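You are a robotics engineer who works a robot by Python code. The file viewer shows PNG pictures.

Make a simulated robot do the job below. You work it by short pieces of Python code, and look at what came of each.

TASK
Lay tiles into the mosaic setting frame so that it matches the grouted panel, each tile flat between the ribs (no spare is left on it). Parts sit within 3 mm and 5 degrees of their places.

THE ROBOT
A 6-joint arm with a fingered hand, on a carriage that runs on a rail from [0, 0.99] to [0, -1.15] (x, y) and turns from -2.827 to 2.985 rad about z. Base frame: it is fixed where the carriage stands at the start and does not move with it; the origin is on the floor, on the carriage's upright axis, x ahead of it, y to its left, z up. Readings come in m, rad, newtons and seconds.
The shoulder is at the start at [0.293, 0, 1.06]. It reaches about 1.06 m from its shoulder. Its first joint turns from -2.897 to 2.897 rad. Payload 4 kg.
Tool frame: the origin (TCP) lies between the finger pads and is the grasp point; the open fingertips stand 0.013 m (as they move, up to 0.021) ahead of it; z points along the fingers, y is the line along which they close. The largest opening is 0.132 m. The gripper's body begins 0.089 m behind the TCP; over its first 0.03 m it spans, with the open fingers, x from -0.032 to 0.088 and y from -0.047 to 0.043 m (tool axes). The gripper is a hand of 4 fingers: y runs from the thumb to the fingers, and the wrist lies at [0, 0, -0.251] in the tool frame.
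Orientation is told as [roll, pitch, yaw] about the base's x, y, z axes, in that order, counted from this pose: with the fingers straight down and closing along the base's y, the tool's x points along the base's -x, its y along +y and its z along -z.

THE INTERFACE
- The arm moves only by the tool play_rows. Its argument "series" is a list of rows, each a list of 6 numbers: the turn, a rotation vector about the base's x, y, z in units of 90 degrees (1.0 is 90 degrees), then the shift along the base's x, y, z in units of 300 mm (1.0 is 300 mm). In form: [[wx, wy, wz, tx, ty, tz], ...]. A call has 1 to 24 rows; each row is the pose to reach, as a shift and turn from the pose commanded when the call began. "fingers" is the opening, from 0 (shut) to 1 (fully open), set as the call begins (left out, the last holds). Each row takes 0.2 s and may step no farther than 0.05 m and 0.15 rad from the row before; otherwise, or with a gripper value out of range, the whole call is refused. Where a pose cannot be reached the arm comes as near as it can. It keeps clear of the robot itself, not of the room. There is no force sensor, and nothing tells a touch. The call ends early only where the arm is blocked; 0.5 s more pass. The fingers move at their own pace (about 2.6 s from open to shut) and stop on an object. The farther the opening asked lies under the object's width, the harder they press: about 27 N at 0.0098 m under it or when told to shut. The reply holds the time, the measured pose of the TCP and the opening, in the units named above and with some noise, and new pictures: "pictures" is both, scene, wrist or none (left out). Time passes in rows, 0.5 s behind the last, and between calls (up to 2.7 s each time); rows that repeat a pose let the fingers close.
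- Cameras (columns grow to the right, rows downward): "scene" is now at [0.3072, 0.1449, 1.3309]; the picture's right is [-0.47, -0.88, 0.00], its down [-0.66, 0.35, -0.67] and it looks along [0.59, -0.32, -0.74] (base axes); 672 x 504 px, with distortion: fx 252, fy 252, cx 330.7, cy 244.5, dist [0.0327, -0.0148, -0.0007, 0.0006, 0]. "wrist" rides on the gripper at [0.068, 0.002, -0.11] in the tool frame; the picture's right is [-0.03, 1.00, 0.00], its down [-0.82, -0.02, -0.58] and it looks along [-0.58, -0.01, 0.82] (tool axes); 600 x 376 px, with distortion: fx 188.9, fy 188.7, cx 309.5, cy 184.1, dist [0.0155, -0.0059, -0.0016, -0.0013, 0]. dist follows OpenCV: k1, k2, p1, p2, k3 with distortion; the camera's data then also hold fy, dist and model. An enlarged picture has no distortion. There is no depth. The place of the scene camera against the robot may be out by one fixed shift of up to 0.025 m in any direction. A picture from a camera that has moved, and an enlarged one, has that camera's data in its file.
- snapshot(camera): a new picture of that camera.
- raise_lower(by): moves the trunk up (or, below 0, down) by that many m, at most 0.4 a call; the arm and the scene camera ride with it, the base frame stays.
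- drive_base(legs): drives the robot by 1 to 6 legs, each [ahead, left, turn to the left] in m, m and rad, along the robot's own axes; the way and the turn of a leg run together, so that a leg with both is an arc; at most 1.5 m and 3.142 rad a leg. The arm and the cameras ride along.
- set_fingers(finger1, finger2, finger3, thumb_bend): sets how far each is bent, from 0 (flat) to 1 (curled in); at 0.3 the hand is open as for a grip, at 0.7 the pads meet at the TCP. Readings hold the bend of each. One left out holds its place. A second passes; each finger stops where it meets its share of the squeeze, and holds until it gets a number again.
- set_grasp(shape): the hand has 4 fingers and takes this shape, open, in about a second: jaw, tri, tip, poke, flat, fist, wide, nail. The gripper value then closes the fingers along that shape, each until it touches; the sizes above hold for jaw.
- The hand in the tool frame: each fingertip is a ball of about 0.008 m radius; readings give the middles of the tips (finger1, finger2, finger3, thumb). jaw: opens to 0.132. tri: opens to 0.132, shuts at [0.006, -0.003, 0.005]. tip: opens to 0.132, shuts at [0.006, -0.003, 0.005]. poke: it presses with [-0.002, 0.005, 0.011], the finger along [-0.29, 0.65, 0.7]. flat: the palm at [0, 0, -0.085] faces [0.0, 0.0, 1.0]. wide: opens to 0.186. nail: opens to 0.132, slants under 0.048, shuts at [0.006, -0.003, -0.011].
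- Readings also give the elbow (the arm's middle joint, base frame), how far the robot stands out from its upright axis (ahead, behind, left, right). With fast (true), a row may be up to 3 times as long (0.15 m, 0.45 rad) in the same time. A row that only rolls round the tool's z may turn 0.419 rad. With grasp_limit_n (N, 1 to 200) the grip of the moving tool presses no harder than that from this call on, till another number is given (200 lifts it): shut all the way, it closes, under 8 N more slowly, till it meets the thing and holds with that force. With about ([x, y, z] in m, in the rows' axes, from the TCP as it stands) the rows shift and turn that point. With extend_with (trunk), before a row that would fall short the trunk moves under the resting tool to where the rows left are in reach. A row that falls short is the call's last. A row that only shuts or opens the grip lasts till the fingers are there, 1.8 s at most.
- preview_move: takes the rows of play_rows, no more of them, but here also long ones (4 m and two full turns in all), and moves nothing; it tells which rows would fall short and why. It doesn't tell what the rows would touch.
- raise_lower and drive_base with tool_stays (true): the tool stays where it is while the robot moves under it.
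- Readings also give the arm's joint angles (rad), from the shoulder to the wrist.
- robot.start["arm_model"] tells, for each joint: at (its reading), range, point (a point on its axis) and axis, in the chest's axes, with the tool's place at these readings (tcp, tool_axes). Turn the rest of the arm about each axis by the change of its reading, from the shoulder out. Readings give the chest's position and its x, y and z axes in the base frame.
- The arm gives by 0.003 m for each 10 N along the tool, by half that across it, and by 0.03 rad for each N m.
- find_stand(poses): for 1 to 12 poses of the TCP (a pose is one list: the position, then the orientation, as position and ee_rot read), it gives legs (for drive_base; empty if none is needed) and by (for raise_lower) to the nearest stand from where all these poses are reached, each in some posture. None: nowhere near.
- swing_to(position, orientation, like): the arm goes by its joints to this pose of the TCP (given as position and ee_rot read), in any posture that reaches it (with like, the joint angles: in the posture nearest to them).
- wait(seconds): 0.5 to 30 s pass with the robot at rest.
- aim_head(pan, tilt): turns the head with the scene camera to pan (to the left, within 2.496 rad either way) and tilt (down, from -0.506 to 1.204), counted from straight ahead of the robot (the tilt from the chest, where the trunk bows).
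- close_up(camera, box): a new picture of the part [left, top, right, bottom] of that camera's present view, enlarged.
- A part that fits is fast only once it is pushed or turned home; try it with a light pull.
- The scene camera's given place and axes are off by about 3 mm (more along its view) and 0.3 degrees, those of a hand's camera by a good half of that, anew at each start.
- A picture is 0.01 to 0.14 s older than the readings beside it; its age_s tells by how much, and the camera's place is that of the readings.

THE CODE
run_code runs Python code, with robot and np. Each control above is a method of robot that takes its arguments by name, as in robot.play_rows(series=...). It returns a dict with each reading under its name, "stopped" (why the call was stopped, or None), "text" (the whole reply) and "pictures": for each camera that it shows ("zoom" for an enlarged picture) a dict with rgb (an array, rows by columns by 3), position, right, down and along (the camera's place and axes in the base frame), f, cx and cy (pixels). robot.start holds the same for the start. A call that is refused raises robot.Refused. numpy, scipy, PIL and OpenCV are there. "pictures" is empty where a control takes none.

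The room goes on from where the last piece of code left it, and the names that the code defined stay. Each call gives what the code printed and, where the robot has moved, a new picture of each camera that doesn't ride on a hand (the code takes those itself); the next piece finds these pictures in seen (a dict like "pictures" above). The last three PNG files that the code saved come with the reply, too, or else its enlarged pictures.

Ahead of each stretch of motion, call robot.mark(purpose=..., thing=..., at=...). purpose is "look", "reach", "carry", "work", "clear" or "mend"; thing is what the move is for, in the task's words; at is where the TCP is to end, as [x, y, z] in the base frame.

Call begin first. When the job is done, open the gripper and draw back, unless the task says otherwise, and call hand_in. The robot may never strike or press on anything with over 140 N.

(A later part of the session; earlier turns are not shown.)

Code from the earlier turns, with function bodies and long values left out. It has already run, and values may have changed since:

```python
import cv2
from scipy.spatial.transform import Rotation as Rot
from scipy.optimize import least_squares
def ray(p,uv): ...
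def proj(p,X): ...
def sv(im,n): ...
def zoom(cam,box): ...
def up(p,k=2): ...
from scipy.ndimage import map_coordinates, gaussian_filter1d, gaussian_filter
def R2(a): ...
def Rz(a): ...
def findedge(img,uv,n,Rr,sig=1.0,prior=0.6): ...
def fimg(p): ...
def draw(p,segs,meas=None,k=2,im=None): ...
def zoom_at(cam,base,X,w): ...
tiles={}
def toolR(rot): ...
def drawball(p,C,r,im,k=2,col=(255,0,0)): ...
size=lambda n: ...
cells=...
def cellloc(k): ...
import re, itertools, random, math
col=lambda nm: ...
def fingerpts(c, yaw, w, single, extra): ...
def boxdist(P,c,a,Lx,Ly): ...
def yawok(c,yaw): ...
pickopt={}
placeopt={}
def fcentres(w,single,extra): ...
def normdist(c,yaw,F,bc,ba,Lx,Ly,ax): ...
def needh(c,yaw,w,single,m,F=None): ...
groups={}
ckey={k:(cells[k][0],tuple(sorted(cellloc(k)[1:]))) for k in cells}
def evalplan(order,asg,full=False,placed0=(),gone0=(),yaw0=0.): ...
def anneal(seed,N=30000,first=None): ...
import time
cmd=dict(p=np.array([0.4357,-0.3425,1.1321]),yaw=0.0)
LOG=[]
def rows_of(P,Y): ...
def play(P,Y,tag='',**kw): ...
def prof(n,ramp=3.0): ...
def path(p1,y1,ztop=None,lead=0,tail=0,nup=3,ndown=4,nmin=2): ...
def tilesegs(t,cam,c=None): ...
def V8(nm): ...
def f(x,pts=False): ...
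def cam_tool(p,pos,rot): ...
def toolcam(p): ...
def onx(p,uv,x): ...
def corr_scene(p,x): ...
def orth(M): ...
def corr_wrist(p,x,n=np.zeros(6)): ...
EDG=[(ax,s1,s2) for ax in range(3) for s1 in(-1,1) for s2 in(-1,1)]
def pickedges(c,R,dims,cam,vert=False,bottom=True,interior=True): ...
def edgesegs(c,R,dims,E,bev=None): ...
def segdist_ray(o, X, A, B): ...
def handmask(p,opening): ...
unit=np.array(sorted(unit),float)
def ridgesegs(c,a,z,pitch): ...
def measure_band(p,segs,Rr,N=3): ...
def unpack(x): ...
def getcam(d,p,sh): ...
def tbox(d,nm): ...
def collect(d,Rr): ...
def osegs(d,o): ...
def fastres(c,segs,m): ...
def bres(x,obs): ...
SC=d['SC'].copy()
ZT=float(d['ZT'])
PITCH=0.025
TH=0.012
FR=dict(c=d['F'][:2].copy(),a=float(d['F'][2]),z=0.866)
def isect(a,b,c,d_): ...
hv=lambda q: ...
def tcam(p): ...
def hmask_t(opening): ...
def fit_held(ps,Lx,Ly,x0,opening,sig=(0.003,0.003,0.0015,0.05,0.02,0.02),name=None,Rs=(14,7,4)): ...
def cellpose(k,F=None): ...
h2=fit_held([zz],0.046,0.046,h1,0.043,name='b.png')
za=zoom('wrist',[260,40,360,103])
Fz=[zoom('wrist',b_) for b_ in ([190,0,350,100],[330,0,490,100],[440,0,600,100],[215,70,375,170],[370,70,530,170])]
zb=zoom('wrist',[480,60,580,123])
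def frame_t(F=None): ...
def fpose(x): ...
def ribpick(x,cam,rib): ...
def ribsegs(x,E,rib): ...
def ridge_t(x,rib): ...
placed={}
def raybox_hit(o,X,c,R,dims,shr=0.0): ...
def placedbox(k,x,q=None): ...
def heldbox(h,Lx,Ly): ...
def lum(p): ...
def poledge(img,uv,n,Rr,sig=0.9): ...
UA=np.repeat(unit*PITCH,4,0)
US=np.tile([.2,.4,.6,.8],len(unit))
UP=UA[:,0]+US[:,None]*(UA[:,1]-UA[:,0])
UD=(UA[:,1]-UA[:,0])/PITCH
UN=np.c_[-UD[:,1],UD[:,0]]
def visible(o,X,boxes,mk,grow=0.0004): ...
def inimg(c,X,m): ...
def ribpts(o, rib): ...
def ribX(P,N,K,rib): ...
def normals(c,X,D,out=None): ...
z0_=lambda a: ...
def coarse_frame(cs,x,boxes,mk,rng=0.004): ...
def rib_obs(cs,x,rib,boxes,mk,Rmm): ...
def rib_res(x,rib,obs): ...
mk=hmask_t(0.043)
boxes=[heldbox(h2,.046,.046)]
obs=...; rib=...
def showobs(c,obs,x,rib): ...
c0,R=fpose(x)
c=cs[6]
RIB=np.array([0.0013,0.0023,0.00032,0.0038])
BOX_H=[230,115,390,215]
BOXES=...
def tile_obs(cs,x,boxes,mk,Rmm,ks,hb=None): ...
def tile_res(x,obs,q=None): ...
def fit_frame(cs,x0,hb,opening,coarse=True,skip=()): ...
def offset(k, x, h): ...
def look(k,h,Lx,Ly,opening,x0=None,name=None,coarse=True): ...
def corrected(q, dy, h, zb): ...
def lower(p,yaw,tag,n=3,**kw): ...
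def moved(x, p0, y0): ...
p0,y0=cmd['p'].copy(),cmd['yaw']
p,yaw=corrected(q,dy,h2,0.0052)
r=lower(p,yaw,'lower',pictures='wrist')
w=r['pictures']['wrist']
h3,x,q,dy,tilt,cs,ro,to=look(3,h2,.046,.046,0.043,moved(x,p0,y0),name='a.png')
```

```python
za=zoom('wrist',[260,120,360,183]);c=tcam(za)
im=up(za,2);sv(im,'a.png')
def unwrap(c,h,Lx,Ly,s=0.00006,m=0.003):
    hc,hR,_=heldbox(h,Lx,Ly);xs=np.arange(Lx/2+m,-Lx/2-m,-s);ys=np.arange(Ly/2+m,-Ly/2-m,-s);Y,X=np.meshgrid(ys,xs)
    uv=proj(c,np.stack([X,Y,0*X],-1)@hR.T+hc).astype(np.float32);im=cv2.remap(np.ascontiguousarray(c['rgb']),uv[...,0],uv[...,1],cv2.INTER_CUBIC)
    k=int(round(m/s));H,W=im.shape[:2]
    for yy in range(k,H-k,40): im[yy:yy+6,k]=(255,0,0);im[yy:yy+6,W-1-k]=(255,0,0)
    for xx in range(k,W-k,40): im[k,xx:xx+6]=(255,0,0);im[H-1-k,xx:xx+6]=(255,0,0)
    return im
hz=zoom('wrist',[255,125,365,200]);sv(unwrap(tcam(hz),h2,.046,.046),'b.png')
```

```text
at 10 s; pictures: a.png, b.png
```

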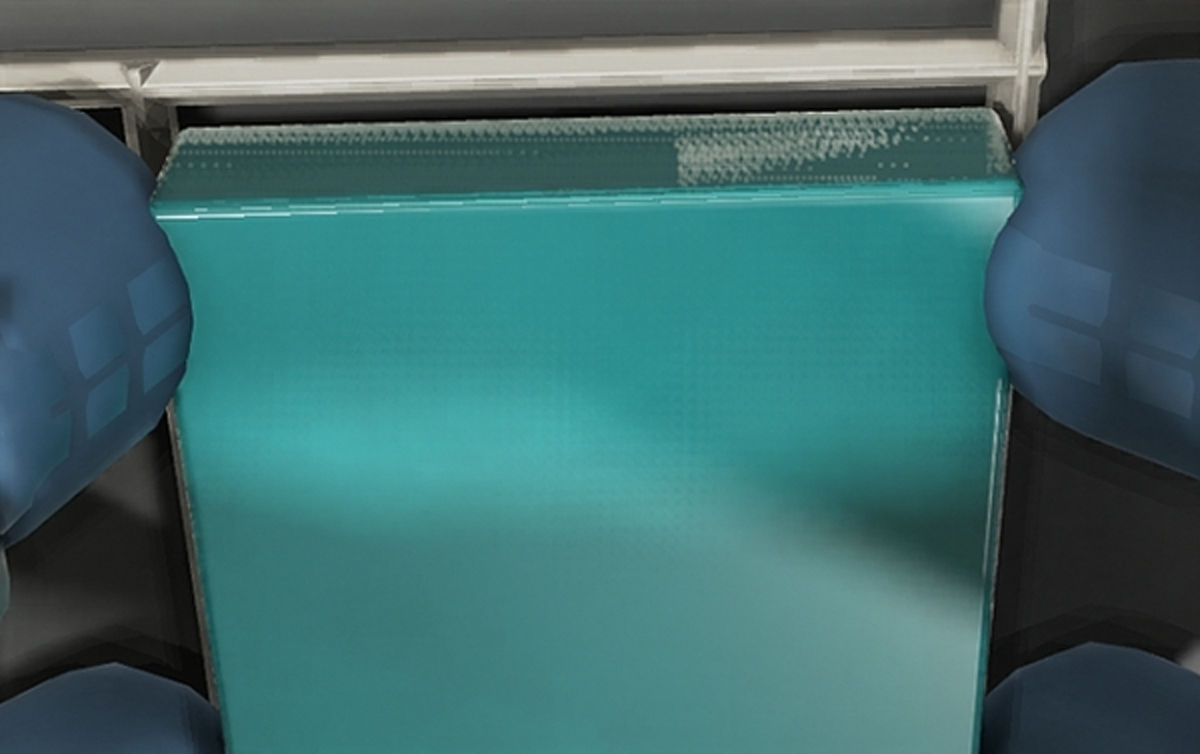

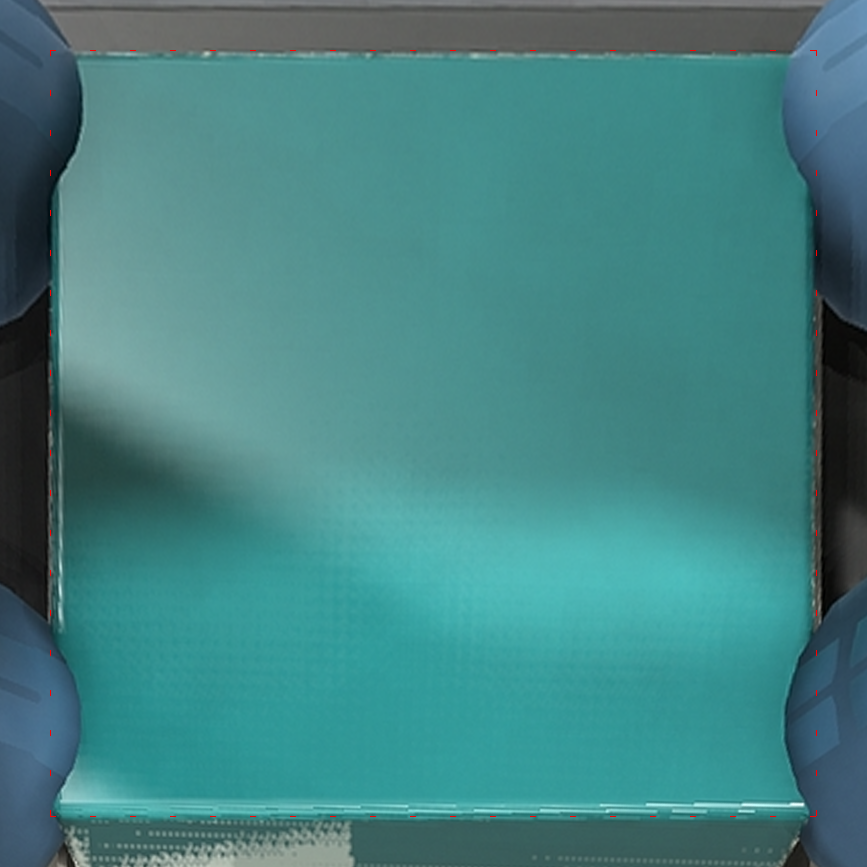

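```python
q,dy,tilt=offset(3,x,h2);p0,y0=cmd['p'].copy(),cmd['yaw']
p,yaw=corrected(q*[0.8,0.8,1],dy*0.7,h2,0.0012);print((p-p0).round(4),yaw-y0)
r=lower(p,yaw,'seat',n=2,pictures='wrist');w=r['pictures']['wrist'];print(w['position'],w['right'],w['along'])
h4,x,q,dy,tilt,cs,ro,to=look(3,h2,.046,.046,0.043,moved(x,p0,y0),name='a.png',coarse=False);offset(3,x,h2)
```

```text
offset in frame axes mm [-0.74  0.36  5.49] yaw 0.23 tilt [-0.12 -0.22]
[ 0.0006 -0.0002 -0.0043] -0.0027644486939112645
seat t 10.4 n 2 err mm [-0.6  1.   2.3] rot [-0.002 -0.002] 0.002 open 0.0426 stop None
[ 0.7138 -0.4077  0.9923] [-1.324e-01  9.912e-01 -7.000e-04] [ 0.576   0.0765 -0.8138]
held mm [-2.66  0.79 -0.8 ] deg [0.4  0.28 1.4 ] res 0.56
frame: shift from guess [ 0.3 -0.3 -0.8] deg [-0.15 -0.01 -0.01] n 286 0 res 0.12 sd [0.01 0.01 0.02]
offset in frame axes mm [-1.68  0.96  3.97] yaw 0.35 tilt [ 1.3  -0.24]
offset in frame axes mm [-0.28  0.62  1.96] yaw 0.22 tilt [-0.12 -0.23]
at 10 s; pictures: scene, a.png
```

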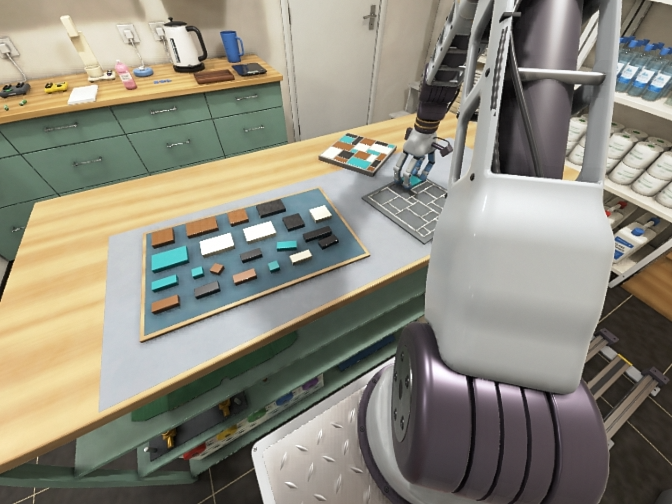

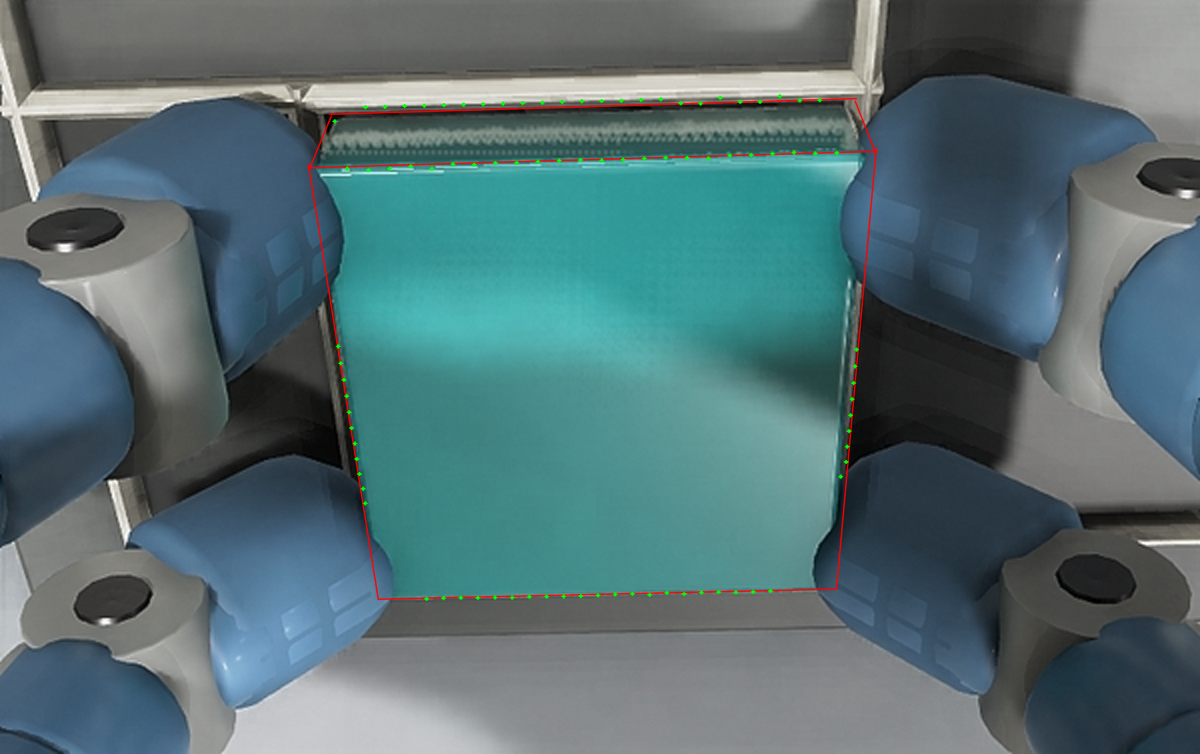

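```python
def release(w,thing,up_=0.028,extra=0.007):
    p0=cmd['p'].copy();P=np.array([p0+[0,0,u*up_] for u in(0,0.2,0.7,1)])
    robot.mark(purpose='clear',thing=thing,at=[float(v) for v in P[-1]])
    return play(P,[cmd['yaw']]*4,'release',fingers=(w+extra)/0.132)
def verify(k,x0,opening,name='v.png'):
    placed[k]=np.zeros(3);cs=[tcam(zoom('wrist',b_)) for b_ in BOXES]
    x,ro,to=fit_frame(cs,x0,[],opening,True,skip=(k,));mk=hmask_t(opening)
    bx=placedbox(k,x);hz=tcam(zoom_at('wrist',tcam(robot.snapshot(camera='wrist')['pictures']['wrist']),bx[0],150 if max(bx[2])<0.06 else 190));q=np.zeros(3)
    for Rmm in(1.5,0.9,0.6):
        placed[k]=q;to=tile_obs([hz],x,None,mk,Rmm,[k]);sol=least_squares(lambda v:np.r_[tile_res(x,to,v),v/[.002,.002,.05]],q,loss='soft_l1',f_scale=0.5,x_scale=1e-3);q=sol.x
    placed[k]=q;print('cell',k,'tile at mm',(q[:2]*1000).round(2),'deg',np.degrees(q[2]).round(2),'res',np.median(abs(sol.fun)).round(2),np.percentile(abs(sol.fun),85).round(2))
    bx=placedbox(k,x);im=up(hz)
    for A,B in edgesegs(*bx,pickedges(*bx,hz['position'],bottom=False)):
        for s in np.linspace(0,1,9): cv2.circle(im,tuple(np.round((proj(hz,A+s*(B-A))*2+.5)*16).astype(int)),28,(255,0,0),-1,cv2.LINE_AA,4)
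    sv(im,name);return x
p0,y0=cmd['p'].copy(),cmd['yaw'];r=release(0.046,'teal 2x2 tile')
x=verify(3,moved(x,p0,y0),0.053)
zc=corr_scene(zoom('scene',[385,155,450,200]),SC);sv(up(zc),'b.png')
```

```text
release t 12.5 n 4 err mm [1.1 0.4 0.7] rot [ 0.    -0.002] 0.002 open 0.0527 stop None
frame: shift from guess [-0.1 -0.2  1.8] deg [-0.    0.03  0.02] n 357 0 res 0.1 sd [0.01 0.01 0.02]
cell 3 tile at mm [-0.58 -0.19] deg 0.53 res 0.57 1.08
at 13 s; pictures: scene, v.png, b.png
```

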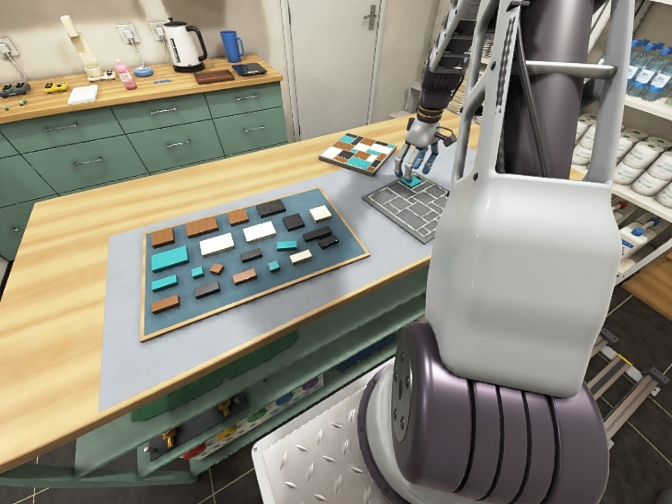

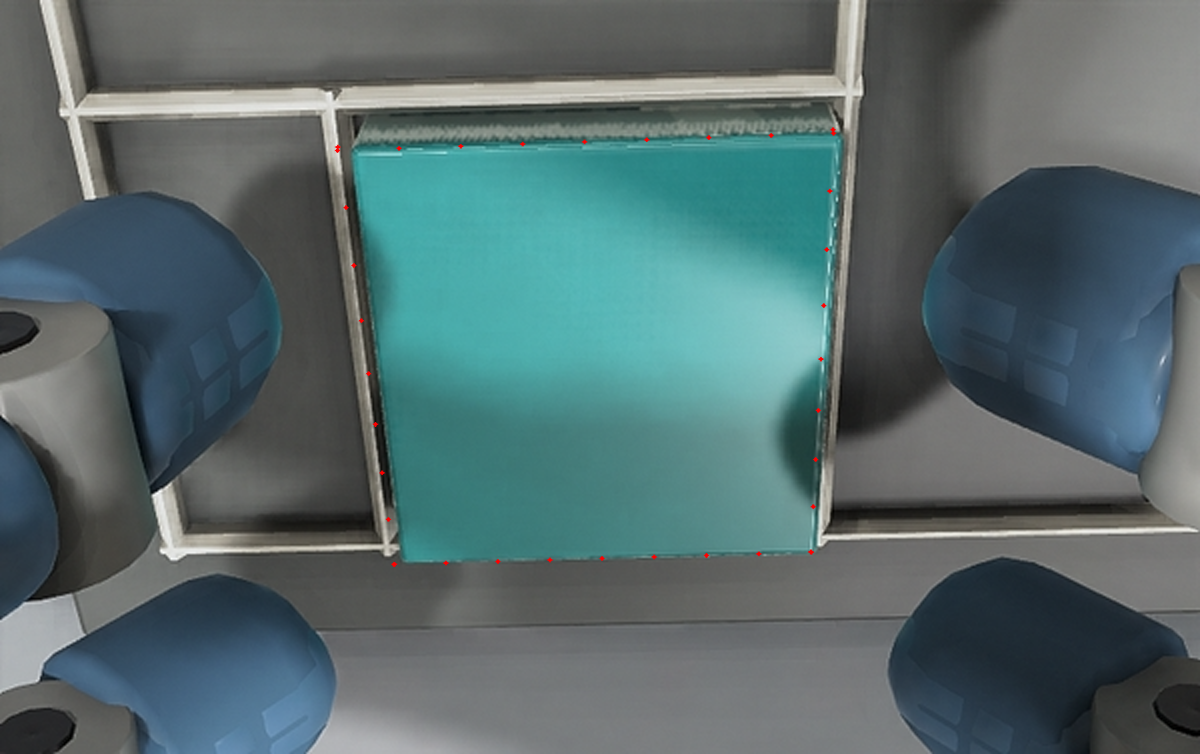

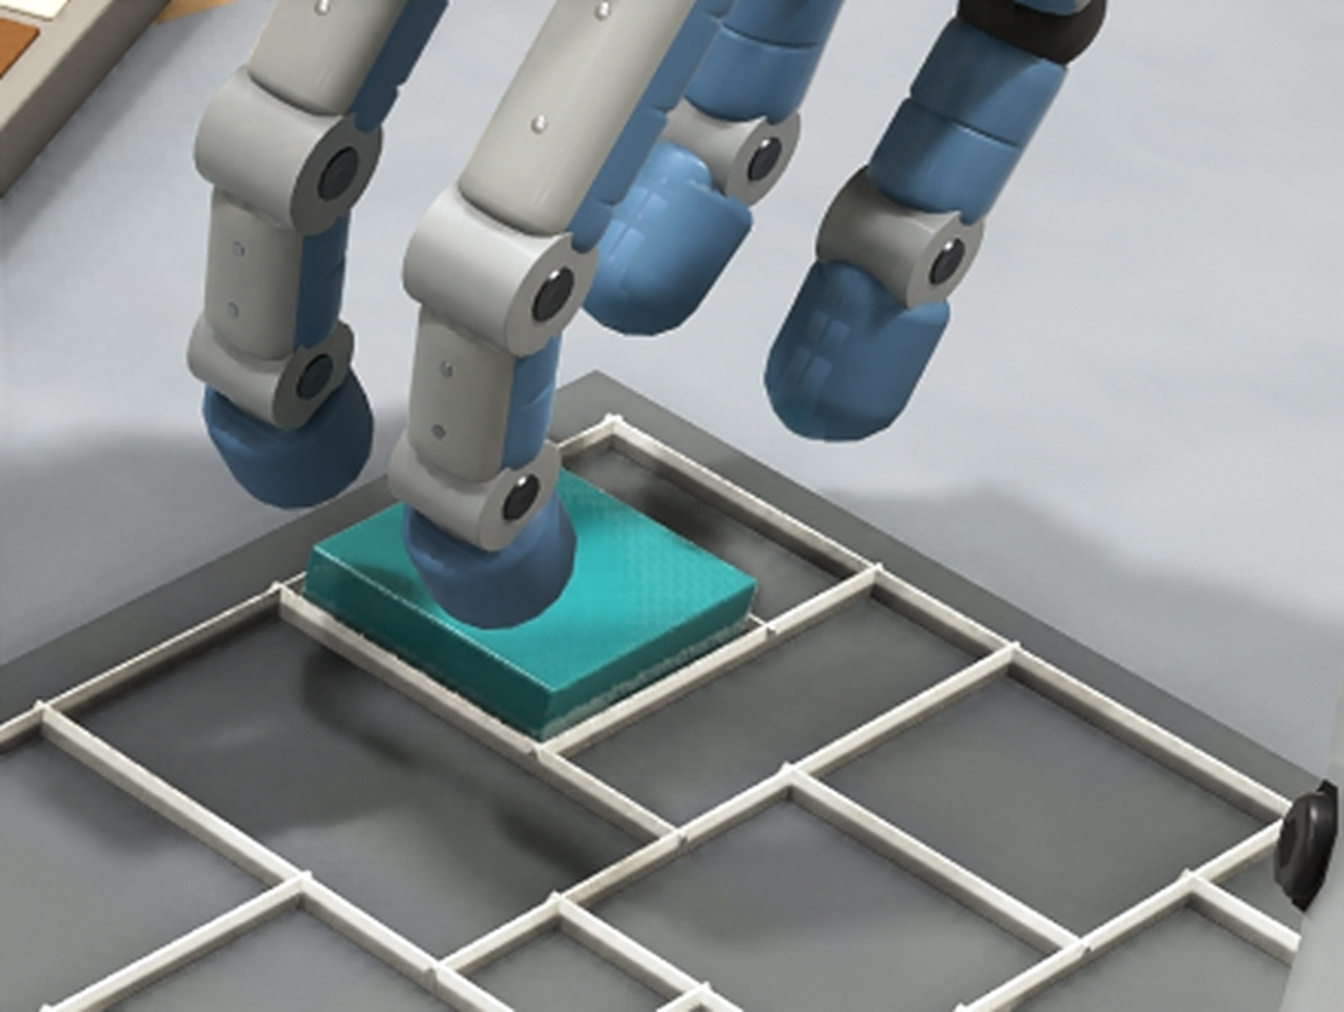

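```python
placed[3]=np.array([-0.0005,0.0005,0.004]);gone={'T22'}
def fcentres(w,single,extra):
    P=[]
    for sx in ((0.0,0.036) if single else (-0.018,0.018)):
        y0=w/2+0.0063-(0.003 if (single and sx>0) else 0)
        for y in np.linspace(y0,w/2+0.008+extra,5):
            for s in(-1,1): P.append([sx,s*y])
    return np.array(P)
def needh(c,yaw,w,single,m,F=None):
    bc,ba,nx,ny=cellpose(m,F)
    d=normdist(c,yaw,fcentres(w,single,0.006),bc,ba,size(nx),size(ny),[0.011,0.009])
    return 0.0087*np.sqrt(1-d*d) if d<1 else None
def mkopts():
    for nm,t in tiles.items():
        o=[]
        for k in range(-3,2):
            yaw=t['a']+k*np.pi/2; nw,nl=(t['ny'],t['nx']) if k%2==0 else (t['nx'],t['ny']); single=nl==1
            if not yawok(t['c'],yaw): continue
            F=fcentres(size(nw),single,0.008)
            o.append((yaw,nw,nl,frozenset(m for m,s in tiles.items() if m!=nm and np.linalg.norm(s['c']-t['c'])<0.15 and normdist(t['c'][:2],yaw,F,s['c'][:2],s['a'],size(s['nx']),size(s['ny']),[0.0125,0.0105])<1)))
        pickopt[nm]=o
    for k in cells:
        c,a,nx,ny=cellpose(k); o=[]
        for j in range(-3,2):
            yaw=a+j*np.pi/2; nw,nl=(ny,nx) if j%2==0 else (nx,ny)
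            if not yawok(c,yaw): continue
            d={m:needh(c,yaw,size(nw),nl==1,m) for m in cells if m!=k}
            o.append((yaw,nw,nl,{m:v for m,v in d.items() if v is not None}))
        placeopt[k]=o
mkopts()
def anneal(seed,N=12000):
    rnd=random.Random(seed);order=[k for k in cells if k not in placed];rnd.shuffle(order);n=len(order)
    grp={g:[m for m in v if m not in gone] for g,v in groups.items()};pool={g:list(v) for g,v in grp.items()};asg={k:pool[ckey[k]].pop() for k in order}
    ev=lambda o,a,full=False:evalplan(o,a,full,placed,gone,cmd['yaw'])
    cur=ev(order,asg);best=(cur,order[:],dict(asg))
    for i in range(N):
        T=1.0*(0.02)**(i/N);o=order[:];a=dict(asg)
        if rnd.random()<0.8: k=o.pop(rnd.randrange(n));o.insert(rnd.randrange(n),k)
        else:
            k=rnd.choice(order);nm=rnd.choice(grp[ckey[k]])
            for m in a:
                if a[m]==nm: a[m]=a[k];break
            a[k]=nm
        c=ev(o,a)
        if c<cur or rnd.random()<math.exp((cur-c)/T):
            cur,order,asg=c,o,a
            if c<best[0]: best=(c,o[:],dict(a))
    return best[0],ev(best[1],best[2],True)
res=[anneal(s) for s in range(6)];print([round(r_[0],2) for r_ in res])
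for rr in sorted(res,key=lambda r:r[0])[:2]:
    print()
    for c,k,nm,y1,y2,nw,nl,h in rr[1]: print(k,nm,round(np.degrees(y1)),round(np.degrees(y2)),nw,nl,round(h*1000,1),round(c,2))
def trayview(name='t.png'):
    zt_=corr_scene(zoom('scene',[135,180,365,335]),SC);im=up(zt_)
    for nm,t in tiles.items():
        if nm not in gone: draw(zt_,tilesegs(t,zt_['position'])[:4],im=im)
    sv(im,name)
trayview()
```

```text
[np.float64(21.63), np.float64(22.49), np.float64(23.35), np.float64(21.5), np.float64(23.48), np.float64(21.36)]

20 Br12b -93 -81 1 2 1.0 0.5
16 K12a -93 -171 1 2 1.0 0.49
10 Br22b -183 -171 2 2 1.0 0.2
17 T11b -183 -171 1 1 1.0 0.2
4 K12c -176 -81 2 1 1.0 1.24
6 Br12a -93 -171 1 2 1.0 0.49
18 Br11 -135 -81 1 1 1.0 0.39
8 T11a -93 -81 1 1 1.0 0.1
9 W22 -93 -81 2 2 1.0 0.11
5 K13 -93 -81 1 3 9.2 2.77
14 T12a -93 -171 1 2 5.5 2.18
15 W23b -183 -81 3 2 9.2 2.7
19 K12b -93 -81 1 2 1.0 0.1
7 K22 -93 -81 2 2 1.0 0.11
11 T23 -93 -171 2 3 1.0 0.49
1 W23a -183 -171 3 2 1.0 0.35
13 W12 -183 -171 2 1 9.2 4.08
2 Br23 -183 -81 3 2 9.2 2.7
12 Br22a -93 -81 2 2 9.2 2.15

20 Br12b -93 -81 1 2 1.0 0.5
16 K12a -93 -171 1 2 1.0 0.49
17 T11b -183 -171 1 1 1.0 0.2
18 Br11 -135 -81 1 1 1.0 0.39
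6 Br12a -93 -171 1 2 1.0 0.49
10 Br22a -183 -171 2 2 1.0 0.2
8 T11a -93 -81 1 1 1.0 0.39
7 K22 -93 -81 2 2 1.0 0.11
9 W22 -93 -81 2 2 1.0 0.11
19 K12b -93 -81 1 2 1.0 0.1
11 T23 -93 -171 2 3 1.0 0.49
1 W23a -183 -171 3 2 1.0 0.35
2 Br23 -183 -81 3 2 9.2 2.7
14 T12a -93 -171 1 2 5.5 2.18
4 K12c -176 -81 2 1 1.0 1.24
5 K13 -93 -81 1 3 9.2 2.77
12 Br22b -93 -81 2 2 9.2 2.15
15 W23b -93 -171 2 3 9.2 2.54
13 W12 -183 -171 2 1 9.2 4.08
at 13 s; pictures: t.png
```

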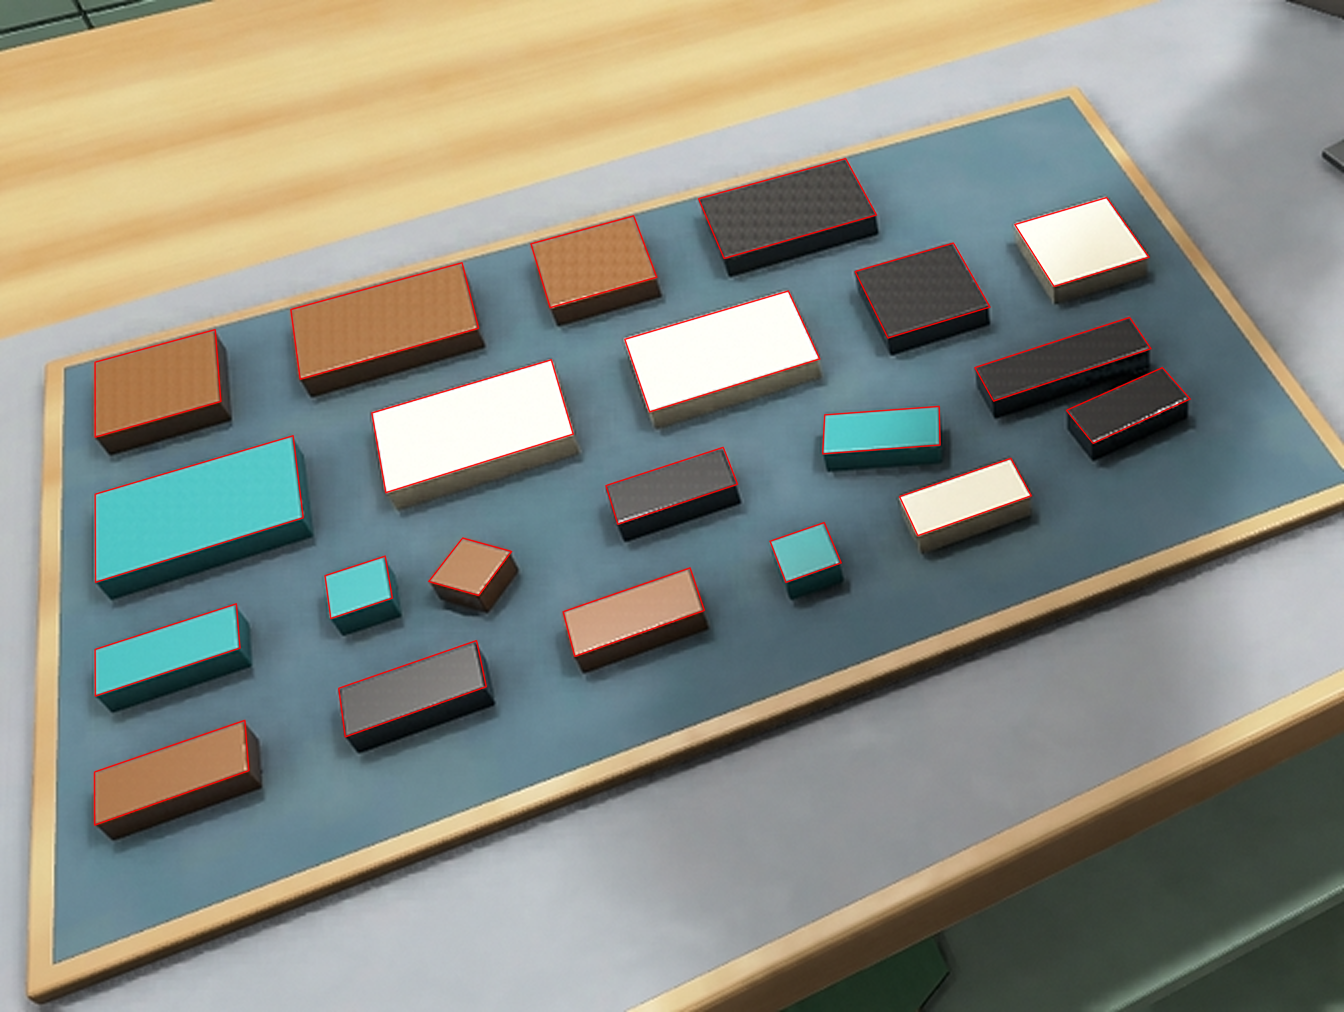

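```python
ZG=ZT+0.0058   # TCP height of the grip
CN={'W':'white','Br':'brown','T':'teal','K':'black'}
job={}
def thingname(nm): t=tiles[nm];return '%s %dx%d tile'%(CN[col(nm)],*sorted((t['nx'],t['ny'])))
def start_job(k,nm,y1deg,y2deg):
    t=tiles[nm];j=round((np.radians(y1deg)-t['a'])/(np.pi/2));y1=t['a']+j*np.pi/2
    nw,nl=(t['ny'],t['nx']) if j%2==0 else (t['nx'],t['ny'])
    y2=FR['a']+round((np.radians(y2deg)-FR['a'])/(np.pi/2))*np.pi/2
    job.clear();job.update(k=k,nm=nm,y1=y1,y2=y2,w=size(nw),l=size(nl),single=nl==1,thing=thingname(nm),g=np.array([-0.001-(0.018 if nl==1 else 0),0.0005]))
def hbox():
    # part of the wrist picture that holds the gripped tile
    return [210,100,410,225] if max(job['w'],job['l'])>0.06 else ([230,100,390,200] if job['single'] else BOX_H)
def reach(clear=0.010,hover=0.020):
    t=tiles[job['nm']];tgt=np.r_[t['c'][:2]-R2(job['y1'])@job['g'],ZG+hover]
    P,Y=path(tgt,job['y1'],ztop=0.928,lead=0,tail=0,nup=3,ndown=4)
    pv=robot.preview_move(series=rows_of(P,Y))
    if not pv['text'].startswith('every row'): print(pv['text']);raise RuntimeError('preview')
    robot.mark(purpose='reach',thing=job['thing'],at=[float(v) for v in np.r_[tgt[:2],ZG]])
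    job['open']=job['w']+clear
    r=play(P,Y,'reach',fingers=job['open']/0.132);see_tile();return r
def see_tile(x0=None):
    x0=np.r_[job['g'],ZT-cmd['p'][2],0,0,0] if x0 is None else x0
    base=tcam(robot.snapshot(camera='wrist')['pictures']['wrist']);hz=zoom_at('wrist',base,x0[:3],200 if max(job['w'],job['l'])>0.06 else 160)
    job['h']=fit_held([hz],job['l'],job['w'],x0,job['open'],sig=(0.005,0.005,0.001,0.08,0.002,0.002),name='a.png',Rs=(20,12,6,4))
start_job(20,'Br12b',-93,-81);r=reach()
```

```text
reach t 16.0 n 16 err mm [0.6 2.3 1.1] rot [-0.006 -0.004] -0.001 open 0.0319 stop None
held mm [  0.32   1.42 -27.75] deg [ 0.04 -0.   -0.  ] res 0.71
at 16 s; pictures: scene, a.png
```

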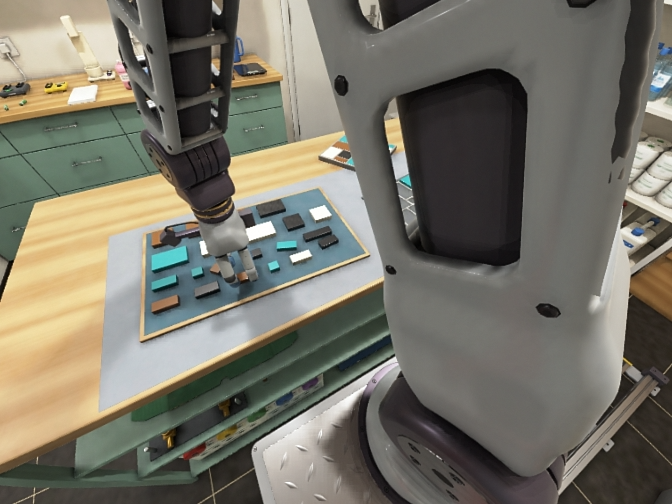

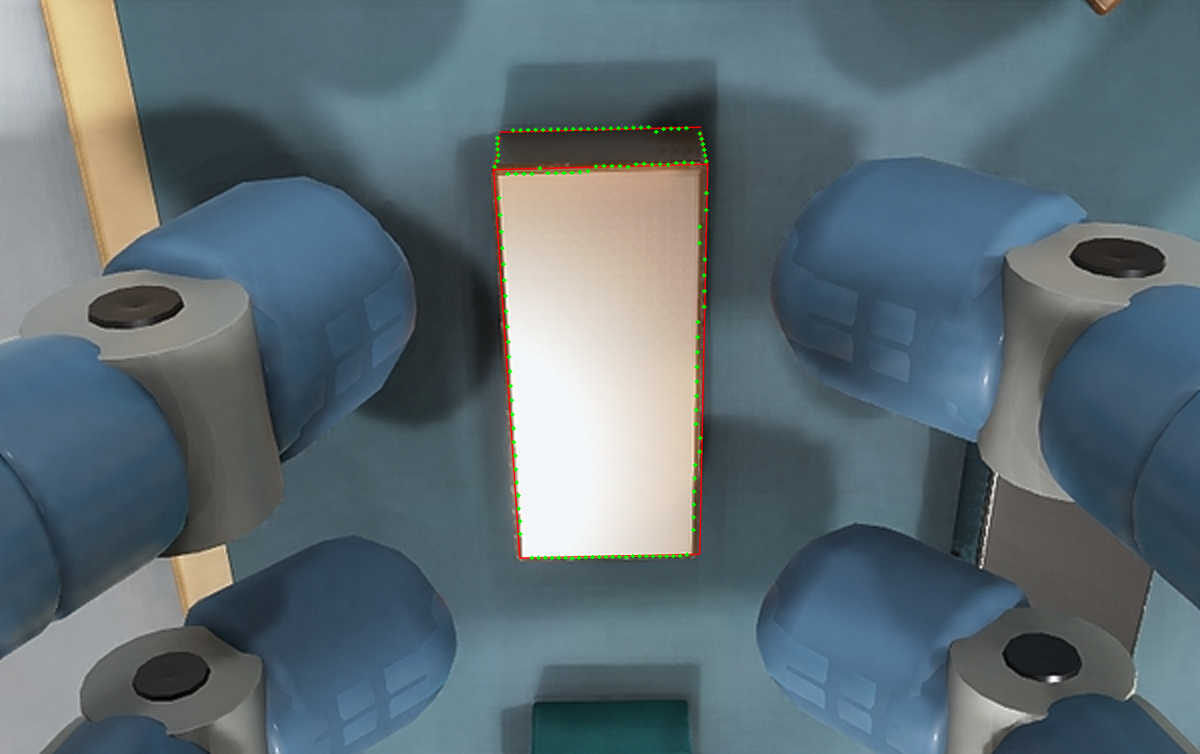

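```python
from scipy.optimize import minimize
BI=0.00075
def boxsamples(c,R,dims,cam,step=0.0012,bottom=True):
    # local points, directions and weights of all lines that the box shows
    h=np.array(dims)/2;cc=R.T@(cam-c)+[0,0,h[2]];Pn=[];Dn=[];Wn=[]
    for ax,s1,s2 in EDG:
        i,j=[k for k in range(3) if k!=ax];m=np.zeros(3);m[i]=s1*h[i];m[j]=s2*h[j]
        v=cc-m;v[ax]=0;v/=np.linalg.norm(v);a,b=s1*v[i],s2*v[j]
        if a<=0 and b<=0: continue
        top=ax!=2 and s2>0
        if not top and not bottom: continue
        ns=[]
        if a>0 and b>0:
            if top: ns=[((0,1),1.0),((1,0),0.6)]
        else:
            ns=[((abs(b),abs(a)),1.0 if top else 0.7)]
            if top and abs(b)>0.75: ns.append(((0,1),0.8))
        for (ni,nj),wt in ns:
            m=np.zeros(3);m[i]=s1*(h[i]-BI+ni*BI);m[j]=s2*(h[j]-BI+nj*BI);m[2]-=h[2];d=np.zeros(3);d[ax]=1
            s=np.arange(-h[ax]+0.0015,h[ax]-0.0014,step*(2 if ax==2 else 1));Pn.append(m+s[:,None]*d);Dn.append(np.tile(d,(len(s),1)));Wn.append(np.full(len(s),wt))
    return np.vstack(Pn),np.vstack(Dn),np.concatenate(Wn)
def gprof(c,uv,n,ts):
    P=uv[:,None,:]+ts[None,:,None]*n[:,None,:];img=fimg(c)
    pr=np.stack([map_coordinates(img[...,k],[P[...,1],P[...,0]],order=1,mode='nearest') for k in range(3)],-1)
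    pr=np.sqrt(pr+6)*22
    g=np.linalg.norm(gaussian_filter1d(pr,1.4,axis=1,order=1,mode='nearest'),axis=-1)*2
    return np.log1p(g/3.0)
def score_fit(views,pose,x0,sig,search=0.003,bottom=True):
    # views: (camera, visibility function); pose(x) -> centre of the top, R, dims
    x0=np.array(x0,float);sig=np.array(sig,float);x=x0.copy();nP=len(x)
    for it,rng in enumerate((search,0.0008)):
        Gs=[];Js=[];Ws=[];ts=np.arange(-48,48.01,0.5)
        for c,vis in views:
            bc,bR,dm=pose(x);L,D,Wt=boxsamples(bc,bR,dm,c['position'],bottom=bottom);X=L@bR.T+bc;uv,ok=inimg(c,X,4);ok&=vis(X)
            L,D,Wt,X,uv=L[ok],D[ok],Wt[ok],X[ok],uv[ok]
            if len(L)==0: continue
            n=normals(c,X,D@bR.T);J=np.zeros((len(L),nP))
            for i in range(nP):
                xx=x.copy();xx[i]+=1e-4;b2=pose(xx);J[:,i]=((proj(c,L@b2[1].T+b2[0])-uv)*n).sum(1)/1e-4
            Gs.append(gprof(c,uv,n,ts));Js.append(J);Ws.append(Wt)
        G=np.vstack(Gs);J=np.vstack(Js);Wt=np.concatenate(Ws);ii=np.arange(len(G))
        def sc(dx,G=G):
            t=np.clip((J@dx+48)*2,0,len(ts)-1.001);k=t.astype(int);f_=t-k
            return (Wt*(G[ii,k]*(1-f_)+G[ii,k+1]*f_)).sum()-4*(((x+dx-x0)/sig)**2).sum()
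        Gb=gaussian_filter1d(G,2.0,axis=1);g=np.arange(-rng,rng+1e-9,0.0002);cand=[]
        for a in g:
            for b in g:
                dx=np.zeros(nP);dx[0]=a;dx[1]=b;cand.append((sc(dx,Gb),a,b))
        cand.sort(reverse=True);st=[]
        for s_,a,b in cand:
            if all(max(abs(a-p),abs(b-q))>0.00045 for p,q in st): st.append((a,b))
            if len(st)==4: break
        scl=np.minimum(sig,1/np.sqrt((J**2).mean(0)+1e-9)*1.5);best=None
        for a,b in st:
            u=np.zeros(nP);u[0]=a/scl[0];u[1]=b/scl[1]
            for GG in(Gb,G): u=minimize(lambda u:-sc(u*scl,GG),u,method='Nelder-Mead',options=dict(initial_simplex=np.vstack([u,u+np.eye(nP)]),xatol=0.02,fatol=0.02)).x
            s_=sc(u*scl)
            if best is None or s_>best[0]: best=(s_,u*scl)
        x=x+best[1]
    return x,best[0]/Wt.sum()
def dots(c,bx,bottom=True,k=2,im=None):
    im=up(c,k) if im is None else im
    for A,B in edgesegs(*bx,pickedges(*bx,c['position'],bottom=bottom)):
        for s in np.linspace(0,1,7): cv2.circle(im,tuple(np.round(((proj(c,A+s*(B-A))+.5)*k-.5)*16).astype(int)),26,(255,0,0),-1,cv2.LINE_AA,4)
    return im
def fit_held(ps,Lx,Ly,x0,opening,sig=(0.003,0.002,0.0012,0.03,0.012,0.012),name=None,Rs=None,search=0.003):
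    mk=hmask_t(opening);cs=[tcam(p) for p in ps]
    x,s=score_fit([(c,lambda X:mk(X,None)) for c in cs],lambda x:heldbox(x,Lx,Ly),x0,sig,search)
    print('held mm',(x[:3]*1000).round(2),'deg',np.degrees(x[3:]).round(2),'score',round(s,2))
    if name: sv(dots(cs[-1],heldbox(x,Lx,Ly)),name)
    return x
t0=time.time();see_tile();print(time.time()-t0)
def grip(dz=0.0):
    h=job['h'];yaw=cmd['yaw']+h[3];p=cmd['p'].copy();p[:2]+=R2(cmd['yaw'])@h[:2]-R2(yaw)@job['g'];p[2]+=h[2]+(ZG-ZT)+dz
    r=lower(p,yaw,'down',n=3);job['z0']=zoom('wrist',hbox())
    job['hpre']=fit_held([job['z0']],job['l'],job['w'],np.r_[job['g'],ZT-ZG-dz,0,0,0],job['open'],sig=(0.004,0.004,0.0015,0.05,0.002,0.002),name='a.png')
    return r
def close(N=10,under=0.008):
    r=play([cmd['p']],[cmd['yaw']],'close',fingers=(job['w']-under)/0.132,grasp_limit_n=N);print(r['fingertips'])
    job['op']=r['opening'];job['z1']=zoom('wrist',hbox())
    job['h']=fit_held([job['z1']],job['l'],job['w'],job['hpre']+[0,0,0.0005,0,0,0],job['op'],name='b.png');return r
r=grip();r=close()
```

```text
held mm [ -0.25   1.2  -26.28] deg [-0.17  0.    0.01] score 2.57
2.837568759918213
down t 17.1 n 3 err mm [-0.1  0.2  1.2] rot [-0.004 -0.002] 0.004 open 0.0319 stop None
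held mm [-1.21  1.51 -6.36] deg [-0.16  0.    0.01] score 2.56
close t 18.5 n 1 err mm [-0.   0.2  0.8] rot [-0.004 -0.002] 0.004 open 0.0209 stop None
[[0.0183, 0.0141, 0.0047], [-0.0183, 0.0151, 0.0039], [-0.0185, -0.0164, 0.0042], [0.0183, -0.0173, 0.0037]]
held mm [-1.11  0.05 -5.38] deg [-0.11  0.15 -0.14] score 2.66
at 19 s; pictures: scene, a.png, b.png
```

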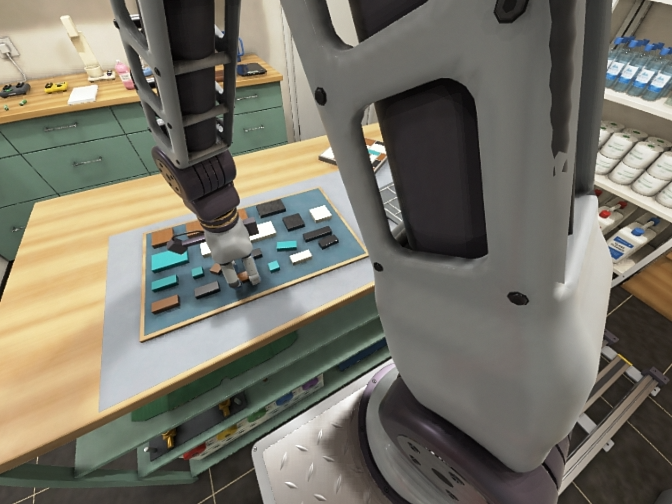

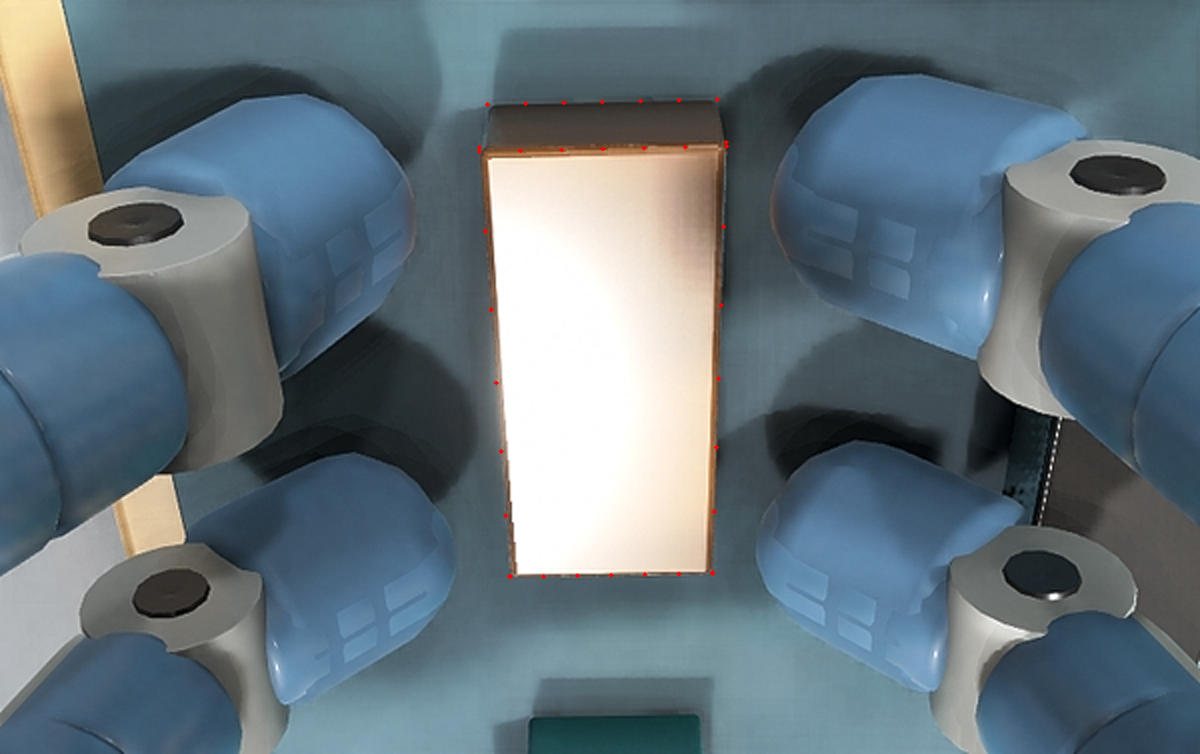

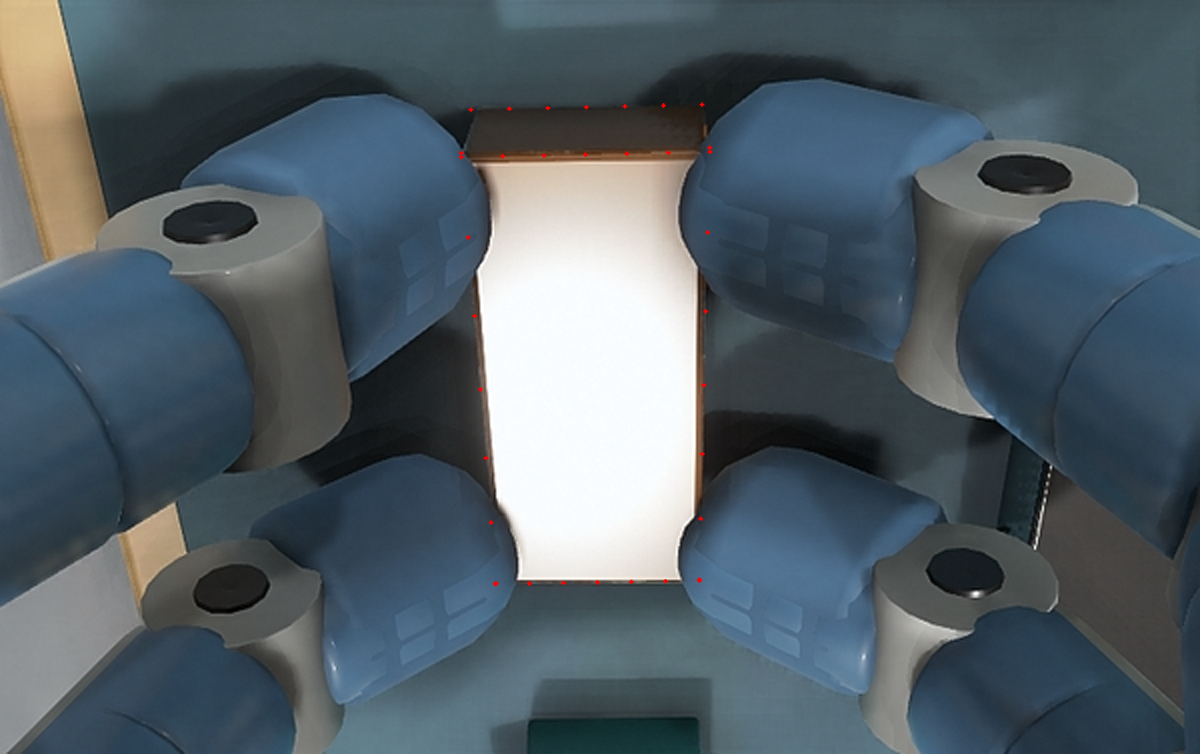

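```python
HIST=[]
def carry(zb=0.015,bias=(0,0)):
    h=job['h'];c,a,_,_=cellpose(job['k']);yaw=job['y2']-h[3];z=FR['z']+zb+TH-h[2]
    tgt=np.r_[c-R2(yaw)@h[:2]+bias,z];P,Y=path(tgt,yaw,ztop=0.928,lead=1,tail=1,nup=3,ndown=4)
    pv=robot.preview_move(series=rows_of(P,Y))
    if not pv['text'].startswith('every row'): print(pv['text']);raise RuntimeError('preview')
    robot.mark(purpose='carry',thing=job['thing'],at=[float(v) for v in tgt-[0,0,zb]])
    r=play(P,Y,'carry');job['x']=frame_t();job['pose']=(cmd['p'].copy(),cmd['yaw']);see_place(True);return r
def see_place(held,name='a.png'):
    hz=zoom('wrist',hbox())
    if held: job['h']=fit_held([hz],job['l'],job['w'],job['h'],job['op'],search=0.0016 if held is True else held)
    sv(dots(tcam(hz),heldbox(job['h'],job['l'],job['w'])),name)
    cs=[tcam(zoom('wrist',b_)) for b_ in BOXES]
    x,ro,to=fit_frame(cs,moved(job['x'],*job['pose']),[heldbox(job['h'],job['l'],job['w'])],job['op'],True)
    job.update(x=x,pose=(cmd['p'].copy(),cmd['yaw']),cs=cs,ro=ro,to=to);job['off']=offset(job['k'],x,job['h'])
    HIST.append((job['k'],LOG[-1][0],cmd['p'].copy(),cmd['yaw'],x.copy(),LOG[-1][3]['joint angles']))
def descend(zb,gain=1.0,n=3,tag='lower',add=(0,0)):
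    q,dy,tilt=job['off'];p,yaw=corrected((q+np.r_[add,0])*[gain,gain,1],dy*gain,job['h'],zb);print('step mm',((p-cmd['p'])*1000).round(2),np.degrees(yaw-cmd['yaw']).round(2))
    return lower(p,yaw,tag,n=n)
r=carry()
```

```text
carry t 22.2 n 16 err mm [ 0.6  0.9 -3.7] rot [-0.004  0.   ] -0.001 open 0.0202 stop None
held mm [-1.4  -0.17 -4.33] deg [0.49 0.26 0.57] score 2.1
frame: shift from guess [0.2 0.7 3.9] deg [-0.    0.15 -0.12] n 284 0 res 0.21 sd [0.01 0.01 0.03]
offset in frame axes mm [-0.82  0.57 12.37] yaw 0.59 tilt [-0.11 -0.69]
at 22 s; pictures: scene, a.png
```

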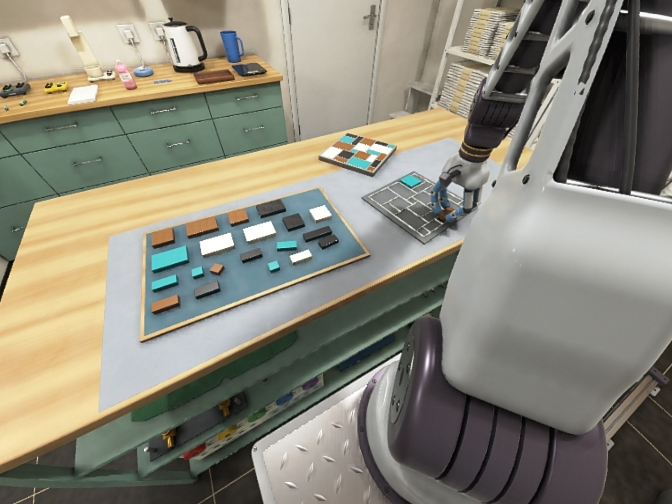

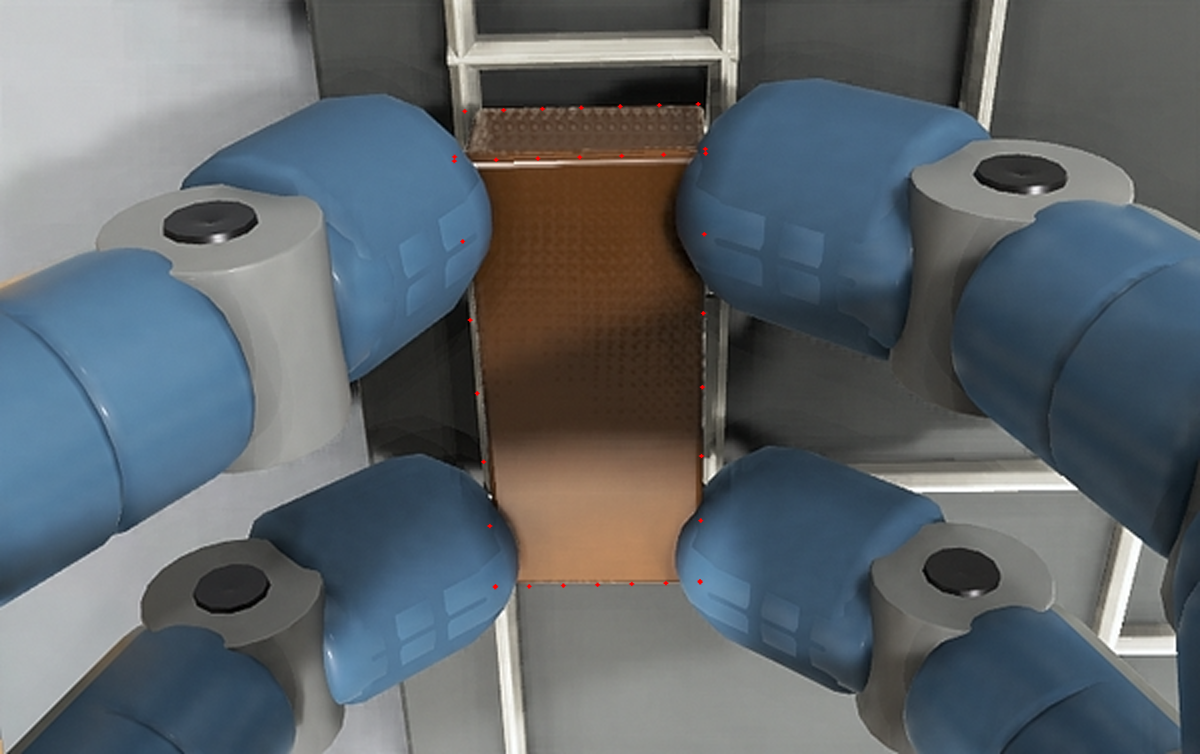

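```python
job['h']=fit_held([job['z1']],job['l'],job['w'],job['hpre']+[0,0,0.0005,0,0,0],job['op'])
see_place(False);w=robot.snapshot(camera='wrist')['pictures']['wrist'];print(w['position'],cmd['p'])
print(LOG[-1][3]['text'])
```

```text
held mm [-1.11  0.05 -5.38] deg [-0.11  0.15 -0.14] score 2.66
frame: shift from guess [-0.   0.   0.2] deg [0.01 0.13 0.  ] n 300 0 res 0.14 sd [0.01 0.01 0.02]
offset in frame axes mm [-0.6   0.13 11.36] yaw -0.0 tilt [0.13 0.02]
[ 0.6055 -0.3083  1.0044] [ 0.6135339  -0.37631375  0.89837876]
t: 22.2
position: [0.6141, -0.3754, 0.8947]
ee_rot: [-0.004, 0.0, -1.412]
opening: 0.0202
shape: jaw
bend: [0.66, 0.66, 0.65, 0.64]
fingertips: [[0.0183, 0.0141, 0.0047], [-0.0183, 0.0151, 0.0039], [-0.0185, -0.0164, 0.0042], [0.0183, -0.0173, 0.0037]]
joint angles: [0.862, 0.478, 0.0, 1.997, -0.007, 0.668, -1.018]
elbow: [0.4434, -0.1764, 1.4176]
joints allow a turn about the tool's z of: [4.014, -1.92]
trunk travel left (down, up): [-0.375, 0.253]
robot x, y, heading: [-0.0014, -0.0023, -0.001]
stands out: [0.678, 0.3, 1.22, 1.38]
chest position: [0.2921, -0.0002, 1.0593]
chest axes: [[1.0, 0.0, 0.0], [0.0, 1.0, 0.0], [0.0, 0.0, 1.0]]
head pan, tilt: [-0.492, 0.838]
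at 22 s; pictures: a.png
```

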